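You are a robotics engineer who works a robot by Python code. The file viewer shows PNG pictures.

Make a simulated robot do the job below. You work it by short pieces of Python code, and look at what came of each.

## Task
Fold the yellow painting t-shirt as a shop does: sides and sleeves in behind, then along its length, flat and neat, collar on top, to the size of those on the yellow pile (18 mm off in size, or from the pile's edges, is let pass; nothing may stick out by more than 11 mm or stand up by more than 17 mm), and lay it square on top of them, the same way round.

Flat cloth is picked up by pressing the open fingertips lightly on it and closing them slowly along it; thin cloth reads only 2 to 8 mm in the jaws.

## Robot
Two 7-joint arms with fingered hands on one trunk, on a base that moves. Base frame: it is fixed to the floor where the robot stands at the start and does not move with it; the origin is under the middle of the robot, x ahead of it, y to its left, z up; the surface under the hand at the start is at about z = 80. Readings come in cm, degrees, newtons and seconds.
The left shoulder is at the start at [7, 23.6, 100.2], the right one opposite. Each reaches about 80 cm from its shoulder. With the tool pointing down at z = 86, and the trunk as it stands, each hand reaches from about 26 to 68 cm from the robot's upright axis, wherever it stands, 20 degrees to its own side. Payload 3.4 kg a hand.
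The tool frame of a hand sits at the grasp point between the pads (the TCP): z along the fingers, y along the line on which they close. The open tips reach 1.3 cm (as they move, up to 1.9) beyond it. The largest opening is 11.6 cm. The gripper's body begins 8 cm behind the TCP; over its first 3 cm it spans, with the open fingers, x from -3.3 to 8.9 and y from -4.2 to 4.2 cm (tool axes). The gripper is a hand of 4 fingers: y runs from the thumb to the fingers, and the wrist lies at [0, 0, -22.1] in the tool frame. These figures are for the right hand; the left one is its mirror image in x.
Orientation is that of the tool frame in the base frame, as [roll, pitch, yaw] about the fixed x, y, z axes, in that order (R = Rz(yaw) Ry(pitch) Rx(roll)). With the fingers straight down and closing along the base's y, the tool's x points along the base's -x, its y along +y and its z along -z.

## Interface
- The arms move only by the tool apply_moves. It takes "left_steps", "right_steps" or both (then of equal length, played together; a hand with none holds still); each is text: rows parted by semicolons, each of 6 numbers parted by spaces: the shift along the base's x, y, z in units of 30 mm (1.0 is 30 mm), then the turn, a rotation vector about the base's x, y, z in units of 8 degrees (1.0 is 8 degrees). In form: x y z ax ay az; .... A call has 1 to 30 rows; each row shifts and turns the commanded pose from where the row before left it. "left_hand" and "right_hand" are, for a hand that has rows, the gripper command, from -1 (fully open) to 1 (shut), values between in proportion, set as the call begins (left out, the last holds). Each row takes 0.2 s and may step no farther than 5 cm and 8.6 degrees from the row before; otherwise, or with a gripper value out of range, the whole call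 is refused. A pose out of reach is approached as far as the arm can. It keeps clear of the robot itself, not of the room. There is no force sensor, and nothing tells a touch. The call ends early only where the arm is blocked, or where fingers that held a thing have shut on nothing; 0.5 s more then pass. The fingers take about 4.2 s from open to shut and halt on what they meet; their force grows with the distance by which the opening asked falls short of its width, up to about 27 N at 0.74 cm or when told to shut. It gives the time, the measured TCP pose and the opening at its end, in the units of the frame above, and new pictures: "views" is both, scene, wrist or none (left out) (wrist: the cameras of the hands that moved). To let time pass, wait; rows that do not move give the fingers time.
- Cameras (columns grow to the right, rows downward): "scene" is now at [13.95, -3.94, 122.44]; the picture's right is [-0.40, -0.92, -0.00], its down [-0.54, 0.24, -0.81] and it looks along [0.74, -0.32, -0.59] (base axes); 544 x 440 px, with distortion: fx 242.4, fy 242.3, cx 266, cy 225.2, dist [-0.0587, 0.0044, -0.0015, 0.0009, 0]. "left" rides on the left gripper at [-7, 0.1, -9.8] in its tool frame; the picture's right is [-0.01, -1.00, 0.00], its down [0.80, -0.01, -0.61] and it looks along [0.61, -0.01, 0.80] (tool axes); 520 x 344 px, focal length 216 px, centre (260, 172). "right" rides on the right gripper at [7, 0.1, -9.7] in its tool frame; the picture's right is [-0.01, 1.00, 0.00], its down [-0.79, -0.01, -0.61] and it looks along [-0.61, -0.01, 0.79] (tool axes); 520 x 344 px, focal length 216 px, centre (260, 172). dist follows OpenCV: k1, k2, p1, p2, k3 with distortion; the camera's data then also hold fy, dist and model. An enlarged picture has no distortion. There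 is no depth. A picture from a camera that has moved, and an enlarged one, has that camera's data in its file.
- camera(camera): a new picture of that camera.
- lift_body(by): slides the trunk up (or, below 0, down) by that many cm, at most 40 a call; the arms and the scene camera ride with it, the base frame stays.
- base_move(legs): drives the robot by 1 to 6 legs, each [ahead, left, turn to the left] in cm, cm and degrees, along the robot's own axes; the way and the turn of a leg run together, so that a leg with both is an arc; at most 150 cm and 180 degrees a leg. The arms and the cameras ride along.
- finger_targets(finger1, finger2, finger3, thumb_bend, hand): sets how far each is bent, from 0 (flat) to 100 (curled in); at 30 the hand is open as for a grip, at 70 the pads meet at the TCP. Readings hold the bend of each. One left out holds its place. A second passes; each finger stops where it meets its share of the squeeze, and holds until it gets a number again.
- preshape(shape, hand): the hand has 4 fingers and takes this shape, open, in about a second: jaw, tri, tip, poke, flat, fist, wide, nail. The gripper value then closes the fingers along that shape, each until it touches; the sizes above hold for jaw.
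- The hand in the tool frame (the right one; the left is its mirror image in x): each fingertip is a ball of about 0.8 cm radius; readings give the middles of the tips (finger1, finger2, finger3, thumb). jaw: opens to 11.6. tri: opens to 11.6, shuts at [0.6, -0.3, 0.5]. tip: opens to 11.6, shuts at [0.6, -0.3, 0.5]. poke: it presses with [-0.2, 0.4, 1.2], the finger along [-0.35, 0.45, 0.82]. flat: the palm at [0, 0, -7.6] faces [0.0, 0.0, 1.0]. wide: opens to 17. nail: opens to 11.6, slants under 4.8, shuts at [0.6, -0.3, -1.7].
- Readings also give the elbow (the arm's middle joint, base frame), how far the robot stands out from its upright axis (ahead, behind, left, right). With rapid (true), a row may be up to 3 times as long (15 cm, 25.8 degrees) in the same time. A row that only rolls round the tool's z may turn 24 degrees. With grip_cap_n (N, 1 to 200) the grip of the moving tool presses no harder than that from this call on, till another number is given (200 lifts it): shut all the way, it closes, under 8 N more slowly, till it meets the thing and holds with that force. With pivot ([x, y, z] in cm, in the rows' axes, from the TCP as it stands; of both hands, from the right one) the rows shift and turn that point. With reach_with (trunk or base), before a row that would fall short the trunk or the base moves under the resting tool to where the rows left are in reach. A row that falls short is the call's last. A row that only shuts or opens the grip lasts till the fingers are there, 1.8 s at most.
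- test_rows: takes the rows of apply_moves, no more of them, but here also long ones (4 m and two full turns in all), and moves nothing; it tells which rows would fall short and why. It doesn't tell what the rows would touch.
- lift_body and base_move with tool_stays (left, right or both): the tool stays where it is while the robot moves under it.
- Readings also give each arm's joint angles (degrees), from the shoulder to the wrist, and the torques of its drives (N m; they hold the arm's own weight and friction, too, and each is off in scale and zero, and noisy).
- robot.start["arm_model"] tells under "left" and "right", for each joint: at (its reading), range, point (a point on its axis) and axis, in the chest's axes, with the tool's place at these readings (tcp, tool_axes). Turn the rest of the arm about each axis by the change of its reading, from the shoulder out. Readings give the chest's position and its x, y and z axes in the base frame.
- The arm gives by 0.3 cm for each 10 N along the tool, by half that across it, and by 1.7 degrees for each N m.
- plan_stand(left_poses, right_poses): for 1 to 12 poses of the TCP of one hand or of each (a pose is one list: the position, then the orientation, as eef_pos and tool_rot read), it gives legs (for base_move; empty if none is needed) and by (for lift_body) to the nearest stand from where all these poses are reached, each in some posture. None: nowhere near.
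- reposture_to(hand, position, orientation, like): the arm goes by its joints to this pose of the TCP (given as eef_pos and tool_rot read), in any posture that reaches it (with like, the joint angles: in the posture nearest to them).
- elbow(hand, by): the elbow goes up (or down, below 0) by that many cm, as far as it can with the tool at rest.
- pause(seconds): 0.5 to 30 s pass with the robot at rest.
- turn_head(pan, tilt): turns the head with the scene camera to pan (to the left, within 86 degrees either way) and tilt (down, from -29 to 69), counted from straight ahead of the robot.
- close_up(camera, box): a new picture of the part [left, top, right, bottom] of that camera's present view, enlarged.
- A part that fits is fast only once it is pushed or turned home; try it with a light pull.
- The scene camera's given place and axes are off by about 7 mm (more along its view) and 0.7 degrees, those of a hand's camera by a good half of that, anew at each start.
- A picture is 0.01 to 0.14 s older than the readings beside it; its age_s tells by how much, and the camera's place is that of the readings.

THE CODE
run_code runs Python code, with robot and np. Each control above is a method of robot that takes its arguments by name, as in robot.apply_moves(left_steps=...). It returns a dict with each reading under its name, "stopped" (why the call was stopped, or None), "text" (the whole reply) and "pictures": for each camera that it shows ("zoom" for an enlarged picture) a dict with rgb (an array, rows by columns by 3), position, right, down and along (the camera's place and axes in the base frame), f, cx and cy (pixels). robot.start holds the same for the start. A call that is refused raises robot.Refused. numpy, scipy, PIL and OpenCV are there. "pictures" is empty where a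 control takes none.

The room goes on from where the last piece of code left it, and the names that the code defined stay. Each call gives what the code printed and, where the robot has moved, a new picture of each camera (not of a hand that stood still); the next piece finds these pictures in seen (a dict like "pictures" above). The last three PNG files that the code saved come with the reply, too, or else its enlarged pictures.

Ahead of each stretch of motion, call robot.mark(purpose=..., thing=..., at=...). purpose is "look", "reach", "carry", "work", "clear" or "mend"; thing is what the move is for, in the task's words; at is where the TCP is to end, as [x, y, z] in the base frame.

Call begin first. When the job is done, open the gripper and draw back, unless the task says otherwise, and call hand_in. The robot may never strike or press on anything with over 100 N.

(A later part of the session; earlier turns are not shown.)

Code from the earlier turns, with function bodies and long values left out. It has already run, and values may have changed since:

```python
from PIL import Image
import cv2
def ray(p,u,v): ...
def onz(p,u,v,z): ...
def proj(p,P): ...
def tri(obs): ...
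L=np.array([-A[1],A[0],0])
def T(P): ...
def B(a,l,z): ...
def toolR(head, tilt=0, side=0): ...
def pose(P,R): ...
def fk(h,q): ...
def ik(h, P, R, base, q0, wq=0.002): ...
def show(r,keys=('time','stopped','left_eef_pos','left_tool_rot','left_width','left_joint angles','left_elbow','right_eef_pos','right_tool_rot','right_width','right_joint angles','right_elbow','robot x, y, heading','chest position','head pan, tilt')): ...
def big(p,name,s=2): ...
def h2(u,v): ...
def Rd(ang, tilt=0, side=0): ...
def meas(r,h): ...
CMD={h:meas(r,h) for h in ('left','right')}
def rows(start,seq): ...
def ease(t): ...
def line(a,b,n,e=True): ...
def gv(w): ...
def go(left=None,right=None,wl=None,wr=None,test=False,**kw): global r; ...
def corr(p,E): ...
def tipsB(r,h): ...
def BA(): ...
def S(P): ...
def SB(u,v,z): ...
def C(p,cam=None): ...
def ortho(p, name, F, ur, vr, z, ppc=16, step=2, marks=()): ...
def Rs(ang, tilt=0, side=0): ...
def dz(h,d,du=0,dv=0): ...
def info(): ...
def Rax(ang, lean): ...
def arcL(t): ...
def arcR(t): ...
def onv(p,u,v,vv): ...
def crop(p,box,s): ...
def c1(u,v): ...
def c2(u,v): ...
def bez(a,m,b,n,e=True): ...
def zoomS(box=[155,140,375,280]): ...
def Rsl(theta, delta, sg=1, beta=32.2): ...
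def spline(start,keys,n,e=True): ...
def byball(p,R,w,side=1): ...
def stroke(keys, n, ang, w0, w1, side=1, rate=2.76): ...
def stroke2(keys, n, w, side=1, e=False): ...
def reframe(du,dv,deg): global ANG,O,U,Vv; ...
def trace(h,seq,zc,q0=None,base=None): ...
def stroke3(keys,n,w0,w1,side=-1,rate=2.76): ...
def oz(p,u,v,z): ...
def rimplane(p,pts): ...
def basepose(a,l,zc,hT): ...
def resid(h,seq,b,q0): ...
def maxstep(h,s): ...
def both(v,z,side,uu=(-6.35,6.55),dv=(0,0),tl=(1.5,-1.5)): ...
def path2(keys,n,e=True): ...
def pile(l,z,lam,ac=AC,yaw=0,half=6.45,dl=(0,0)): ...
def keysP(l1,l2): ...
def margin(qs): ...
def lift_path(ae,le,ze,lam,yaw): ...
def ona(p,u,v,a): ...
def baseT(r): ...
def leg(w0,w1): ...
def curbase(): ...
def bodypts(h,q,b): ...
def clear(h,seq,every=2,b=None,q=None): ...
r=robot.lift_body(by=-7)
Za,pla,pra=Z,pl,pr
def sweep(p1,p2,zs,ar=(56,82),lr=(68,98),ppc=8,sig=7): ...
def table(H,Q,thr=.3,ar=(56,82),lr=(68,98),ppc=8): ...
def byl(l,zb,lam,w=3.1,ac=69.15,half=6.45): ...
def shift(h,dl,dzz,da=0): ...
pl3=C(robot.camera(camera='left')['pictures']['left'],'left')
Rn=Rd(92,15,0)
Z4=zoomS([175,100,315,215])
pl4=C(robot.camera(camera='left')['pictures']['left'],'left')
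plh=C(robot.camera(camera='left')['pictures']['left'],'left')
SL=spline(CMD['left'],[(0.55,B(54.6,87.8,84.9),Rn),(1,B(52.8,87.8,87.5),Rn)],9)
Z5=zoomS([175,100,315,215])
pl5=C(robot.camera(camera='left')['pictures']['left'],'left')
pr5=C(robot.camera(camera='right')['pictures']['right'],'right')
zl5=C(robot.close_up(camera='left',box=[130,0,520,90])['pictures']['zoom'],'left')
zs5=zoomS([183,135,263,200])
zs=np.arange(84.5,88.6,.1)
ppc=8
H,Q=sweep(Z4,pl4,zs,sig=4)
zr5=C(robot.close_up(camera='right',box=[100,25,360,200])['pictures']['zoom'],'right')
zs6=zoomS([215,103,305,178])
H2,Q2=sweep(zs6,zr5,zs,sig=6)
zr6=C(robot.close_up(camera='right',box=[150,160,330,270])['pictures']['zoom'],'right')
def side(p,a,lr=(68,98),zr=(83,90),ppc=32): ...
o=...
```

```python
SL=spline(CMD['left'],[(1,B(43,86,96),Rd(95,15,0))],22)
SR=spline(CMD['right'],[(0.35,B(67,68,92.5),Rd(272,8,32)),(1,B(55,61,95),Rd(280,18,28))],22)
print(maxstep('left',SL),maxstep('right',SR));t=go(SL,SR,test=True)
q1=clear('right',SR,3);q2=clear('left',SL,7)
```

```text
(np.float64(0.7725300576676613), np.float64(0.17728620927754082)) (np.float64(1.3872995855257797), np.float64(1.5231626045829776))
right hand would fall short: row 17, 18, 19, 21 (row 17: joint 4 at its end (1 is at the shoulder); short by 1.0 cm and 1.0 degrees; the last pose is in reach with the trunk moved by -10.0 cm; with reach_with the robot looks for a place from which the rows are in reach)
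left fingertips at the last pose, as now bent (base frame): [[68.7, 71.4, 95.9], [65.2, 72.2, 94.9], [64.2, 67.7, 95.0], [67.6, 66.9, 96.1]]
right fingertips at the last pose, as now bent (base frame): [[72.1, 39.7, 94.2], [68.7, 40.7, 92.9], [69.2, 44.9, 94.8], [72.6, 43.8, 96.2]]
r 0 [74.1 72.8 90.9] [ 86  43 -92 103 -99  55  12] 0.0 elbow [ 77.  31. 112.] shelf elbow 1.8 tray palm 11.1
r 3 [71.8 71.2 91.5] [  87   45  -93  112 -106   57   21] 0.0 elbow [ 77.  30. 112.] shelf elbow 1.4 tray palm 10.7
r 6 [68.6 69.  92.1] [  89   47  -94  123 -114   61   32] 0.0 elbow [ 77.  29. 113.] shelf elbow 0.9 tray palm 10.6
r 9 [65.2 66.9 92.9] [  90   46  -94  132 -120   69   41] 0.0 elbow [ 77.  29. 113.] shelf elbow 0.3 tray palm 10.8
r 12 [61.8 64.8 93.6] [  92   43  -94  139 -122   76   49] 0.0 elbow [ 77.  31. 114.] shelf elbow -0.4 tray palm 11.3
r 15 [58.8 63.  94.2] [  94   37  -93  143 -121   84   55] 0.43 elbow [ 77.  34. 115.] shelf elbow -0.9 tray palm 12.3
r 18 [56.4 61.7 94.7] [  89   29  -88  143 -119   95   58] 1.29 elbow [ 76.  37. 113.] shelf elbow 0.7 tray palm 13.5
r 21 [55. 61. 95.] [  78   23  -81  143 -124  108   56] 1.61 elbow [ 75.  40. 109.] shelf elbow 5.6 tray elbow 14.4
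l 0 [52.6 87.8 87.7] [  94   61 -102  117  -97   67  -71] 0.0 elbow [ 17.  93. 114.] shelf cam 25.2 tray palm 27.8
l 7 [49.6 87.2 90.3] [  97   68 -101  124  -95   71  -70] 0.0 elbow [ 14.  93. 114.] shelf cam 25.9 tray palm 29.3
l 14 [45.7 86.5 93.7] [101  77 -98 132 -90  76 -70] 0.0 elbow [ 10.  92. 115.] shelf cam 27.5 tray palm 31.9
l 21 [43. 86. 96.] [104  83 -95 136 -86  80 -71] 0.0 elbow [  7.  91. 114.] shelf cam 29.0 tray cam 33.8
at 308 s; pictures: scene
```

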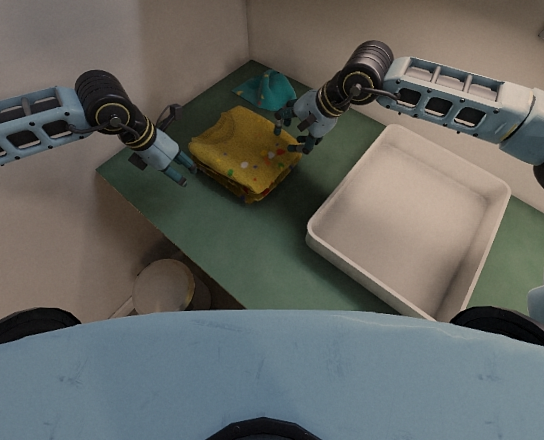

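```python
SL=spline(CMD['left'],[(1,B(49,87,92),Rd(92,15,0))],16)
SR=spline(CMD['right'],[(0.5,B(73.3,71,92.0),Rd(270,-1.5,42)),(1,B(72,70,92.8),Rd(270,-1.5,48))],16)
t=go(SL,SR,test=True);q1=clear('right',SR,5)
if 'every row is in reach' in t['text']:
    robot.mark(purpose='clear',thing='yellow painting t-shirt',at=list(map(float,SR[-1][0])))
    go(SL,SR,wl=11.6,wr=11.6,views='none')
    print(r['right_joint torques'],T(r['right_elbow']),[T(t) for t in tipsB(r,'right')])
```

```text
every row is in reach
left fingertips at the last pose, as now bent (base frame): [[74.9, 70.5, 91.9], [71.3, 71.5, 91.0], [70.1, 67.0, 91.0], [73.5, 66.0, 92.1]]
right fingertips at the last pose, as now bent (base frame): [[90.8, 44.1, 90.6], [87.2, 45.1, 90.7], [88.1, 48.1, 94.1], [91.7, 46.9, 94.1]]
r 0 [74.5 73.  90.9] [ 86  43 -91 102 -98  54  10] 0.0 elbow [ 77.  31. 112.] shelf elbow 2.0 tray palm 11.0
r 5 [73.7 71.5 91.7] [  84   50  -91  110 -102   48   12] 0.0 elbow [ 77.  27. 111.] shelf elbow 2.4 tray palm 10.0
r 10 [72.7 70.4 92.4] [  82   56  -91  117 -107   42   16] 0.0 elbow [ 76.  25. 111.] shelf elbow 2.9 tray palm 9.2
r 15 [72.  70.  92.8] [  80   58  -90  120 -111   38   18] 0.0 elbow [ 76.  23. 111.] shelf elbow 3.2 tray palm 9.0
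left T [48.88 87.05 91.92] err [-0.12  0.05 -0.08] rot err [0.06 0.08 0.14] w 11.55 bend [30.0, 30.0, 30.0, 29.0]
right T [71.91 69.93 92.67] err [-0.09 -0.07 -0.13] rot err [-0.17  0.15 -0.21] w 11.55 bend [30.0, 30.0, 30.0, 30.0]
[9.95, 0.54, 6.52, 0.92, -0.18, -0.6, -0.04] [ 76.25  23.25 110.4 ] [array([73.76, 65.79, 87.45]), array([70.  , 65.82, 87.54]), array([70.08, 74.75, 97.32]), array([73.73, 74.78, 97.23])]
at 312 s; pictures: scene, right, left
```

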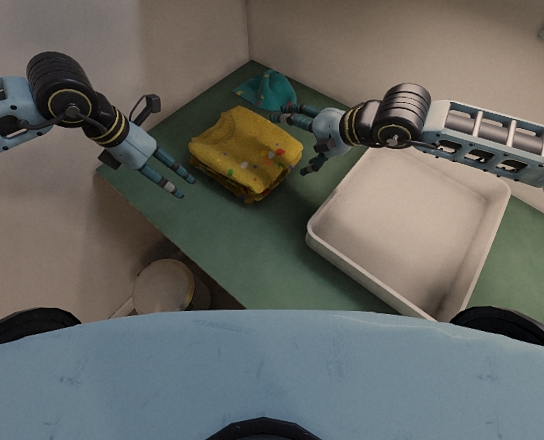

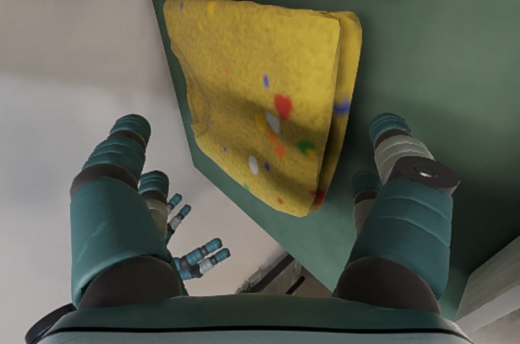

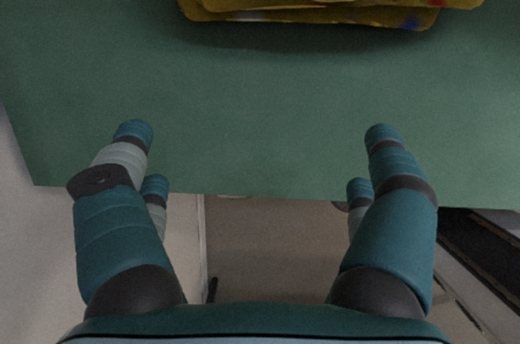

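```python
Z6=zoomS([175,100,315,215]);ortho(Z6,'o.png',B,(54,84),(66,100),85.8,ppc=24)
w=baseT(r)
robot.mark(purpose='clear',thing='yellow painting t-shirt',at=list(map(float,B(50,69,92.7))))
r=robot.base_move(legs=[leg(w,(w[0]-22,w[1]-1,w[2]))]);print(r['stopped'],baseT(r))
for h in ('left','right'): CMD[h]=meas(r,h);print(T(CMD[h][0]),r[h+'_width'],r[h+'_joint torques'])
sc=C(robot.camera(camera='scene')['pictures']['scene'],'scene');big(sc,'s.png')
u,v=np.ravel(proj(sc,B(69,83,84)[None]));print(u,v)
Z7=zoomS([int(u-55),int(v-45),int(u+55),int(v+45)]);big(Z7,'z.png')
```

```text
None [ 7.23 42.02 39.5 ]
[27.13 85.93 91.96] 11.55 [7.1, -1.41, 5.4, -0.25, -0.03, -0.24, -0.12]
[50.13 68.76 92.77] 11.55 [10.42, -0.13, 6.58, 0.42, -0.08, -0.55, -0.09]
290.1019890453373 103.9081360825129
at 314 s; pictures: scene, right, left, o.png, s.png, z.png
```

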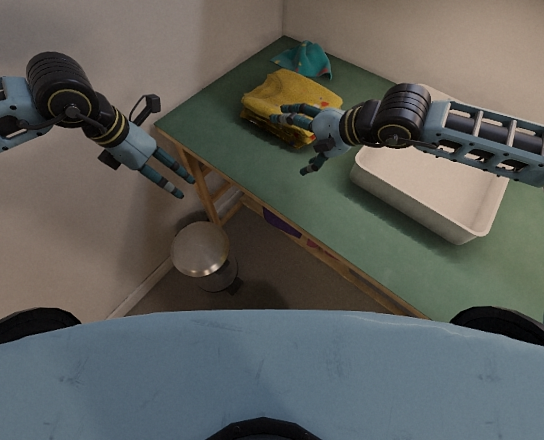

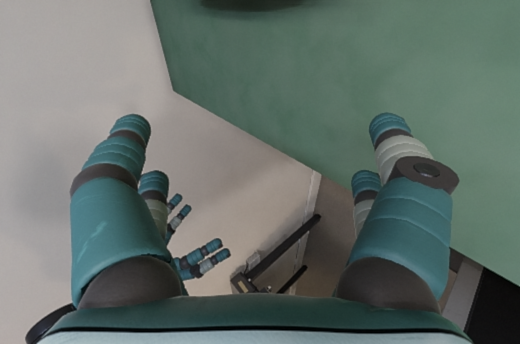

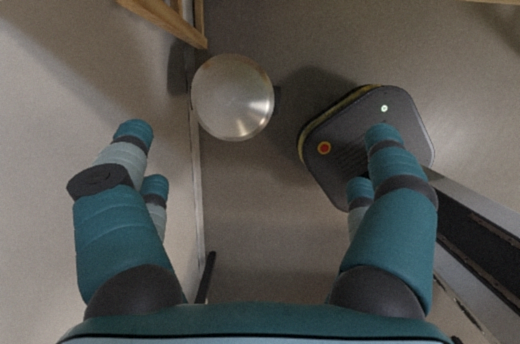

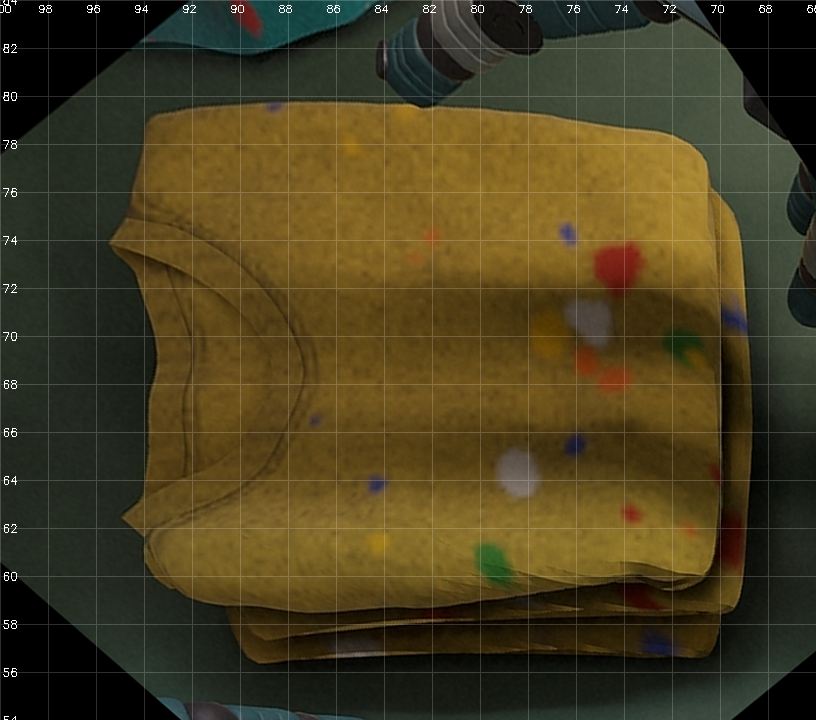

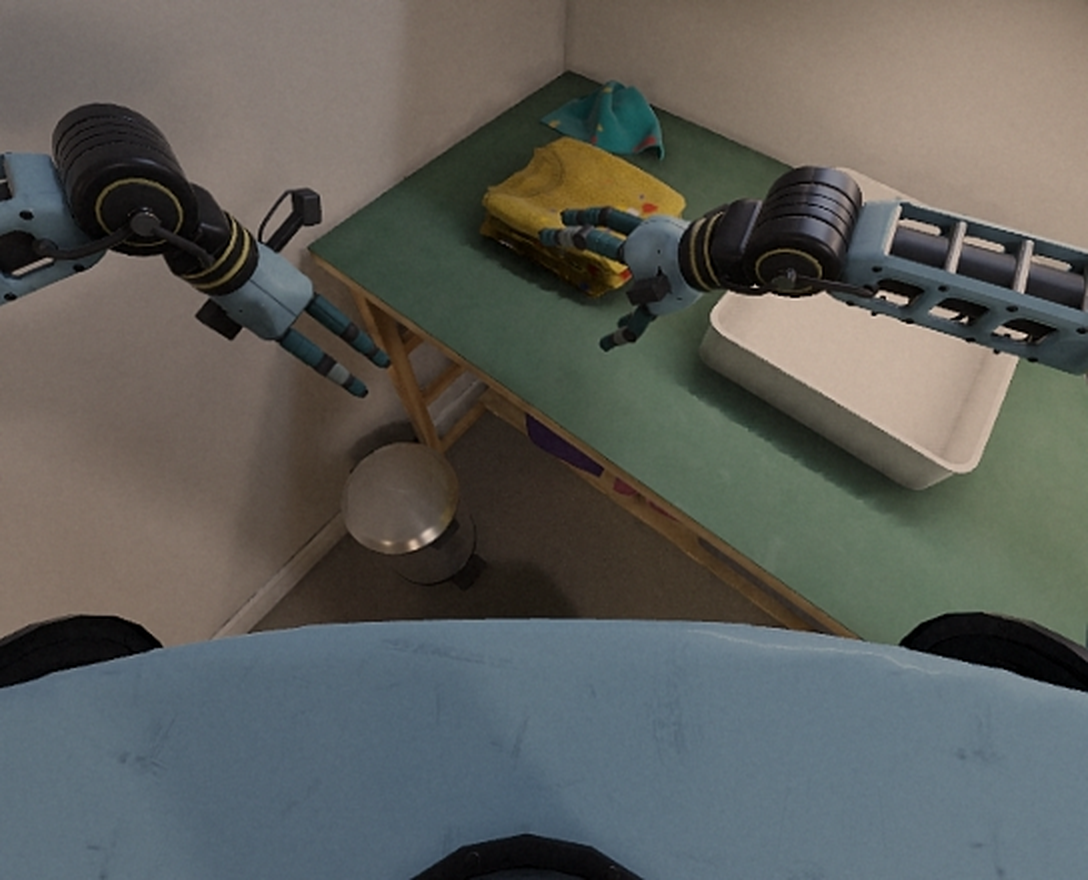

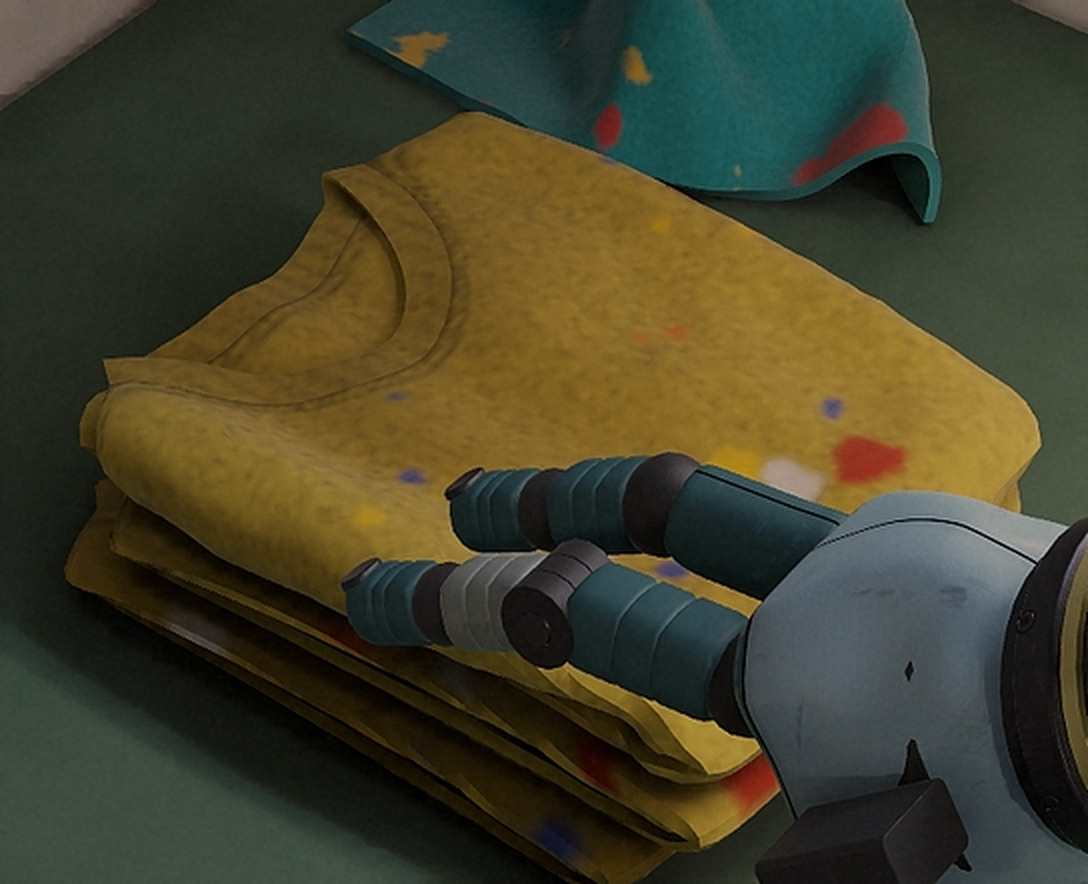

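```python
robot.mark(purpose='look',thing='lamp and wall shelf (after the touch)',at=list(map(float,CMD['right'][0])))
r=robot.turn_head(pan=-48,tilt=15)
sc=C(r['pictures']['scene'],'scene');big(sc,'s.png')
```

```text
at 316 s; pictures: scene, s.png
```

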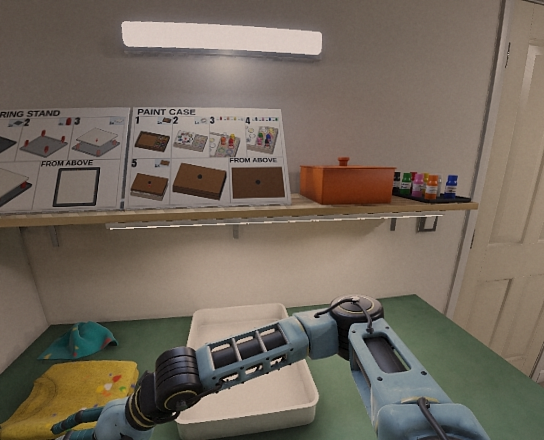

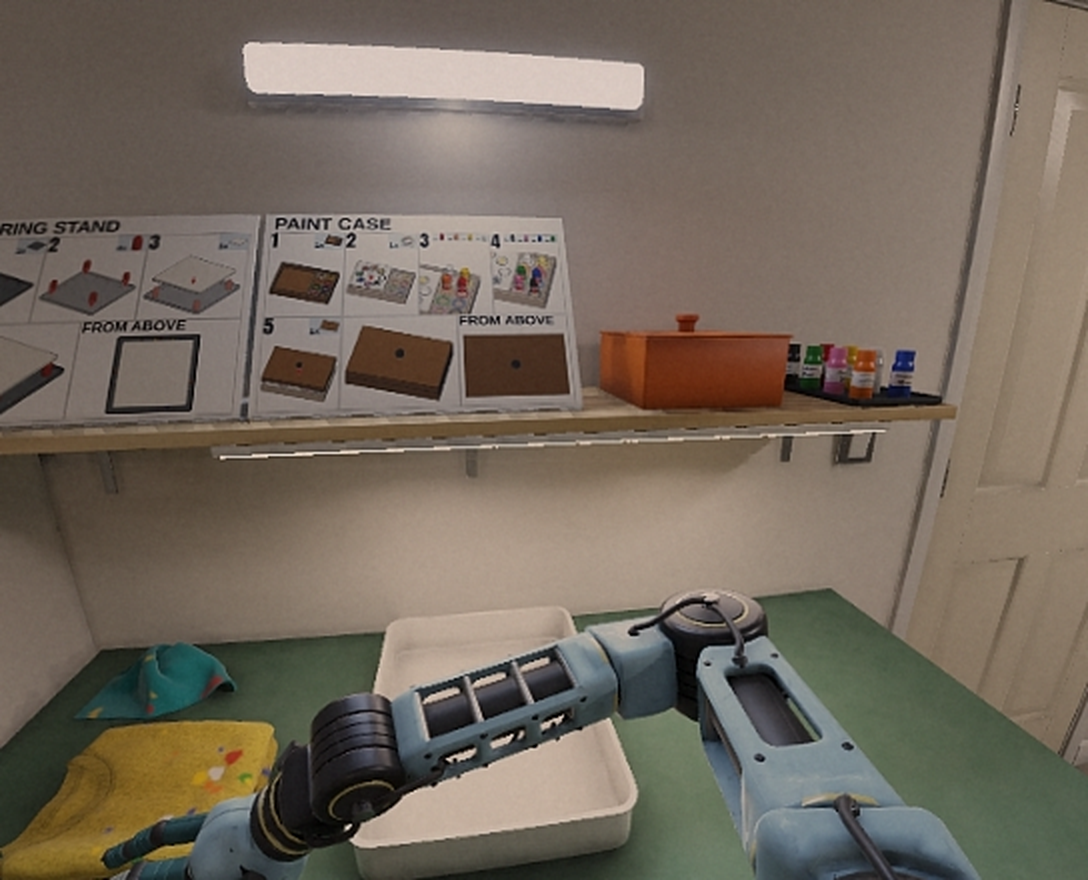

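Request:
hand_in()

```text
Handed in.
```

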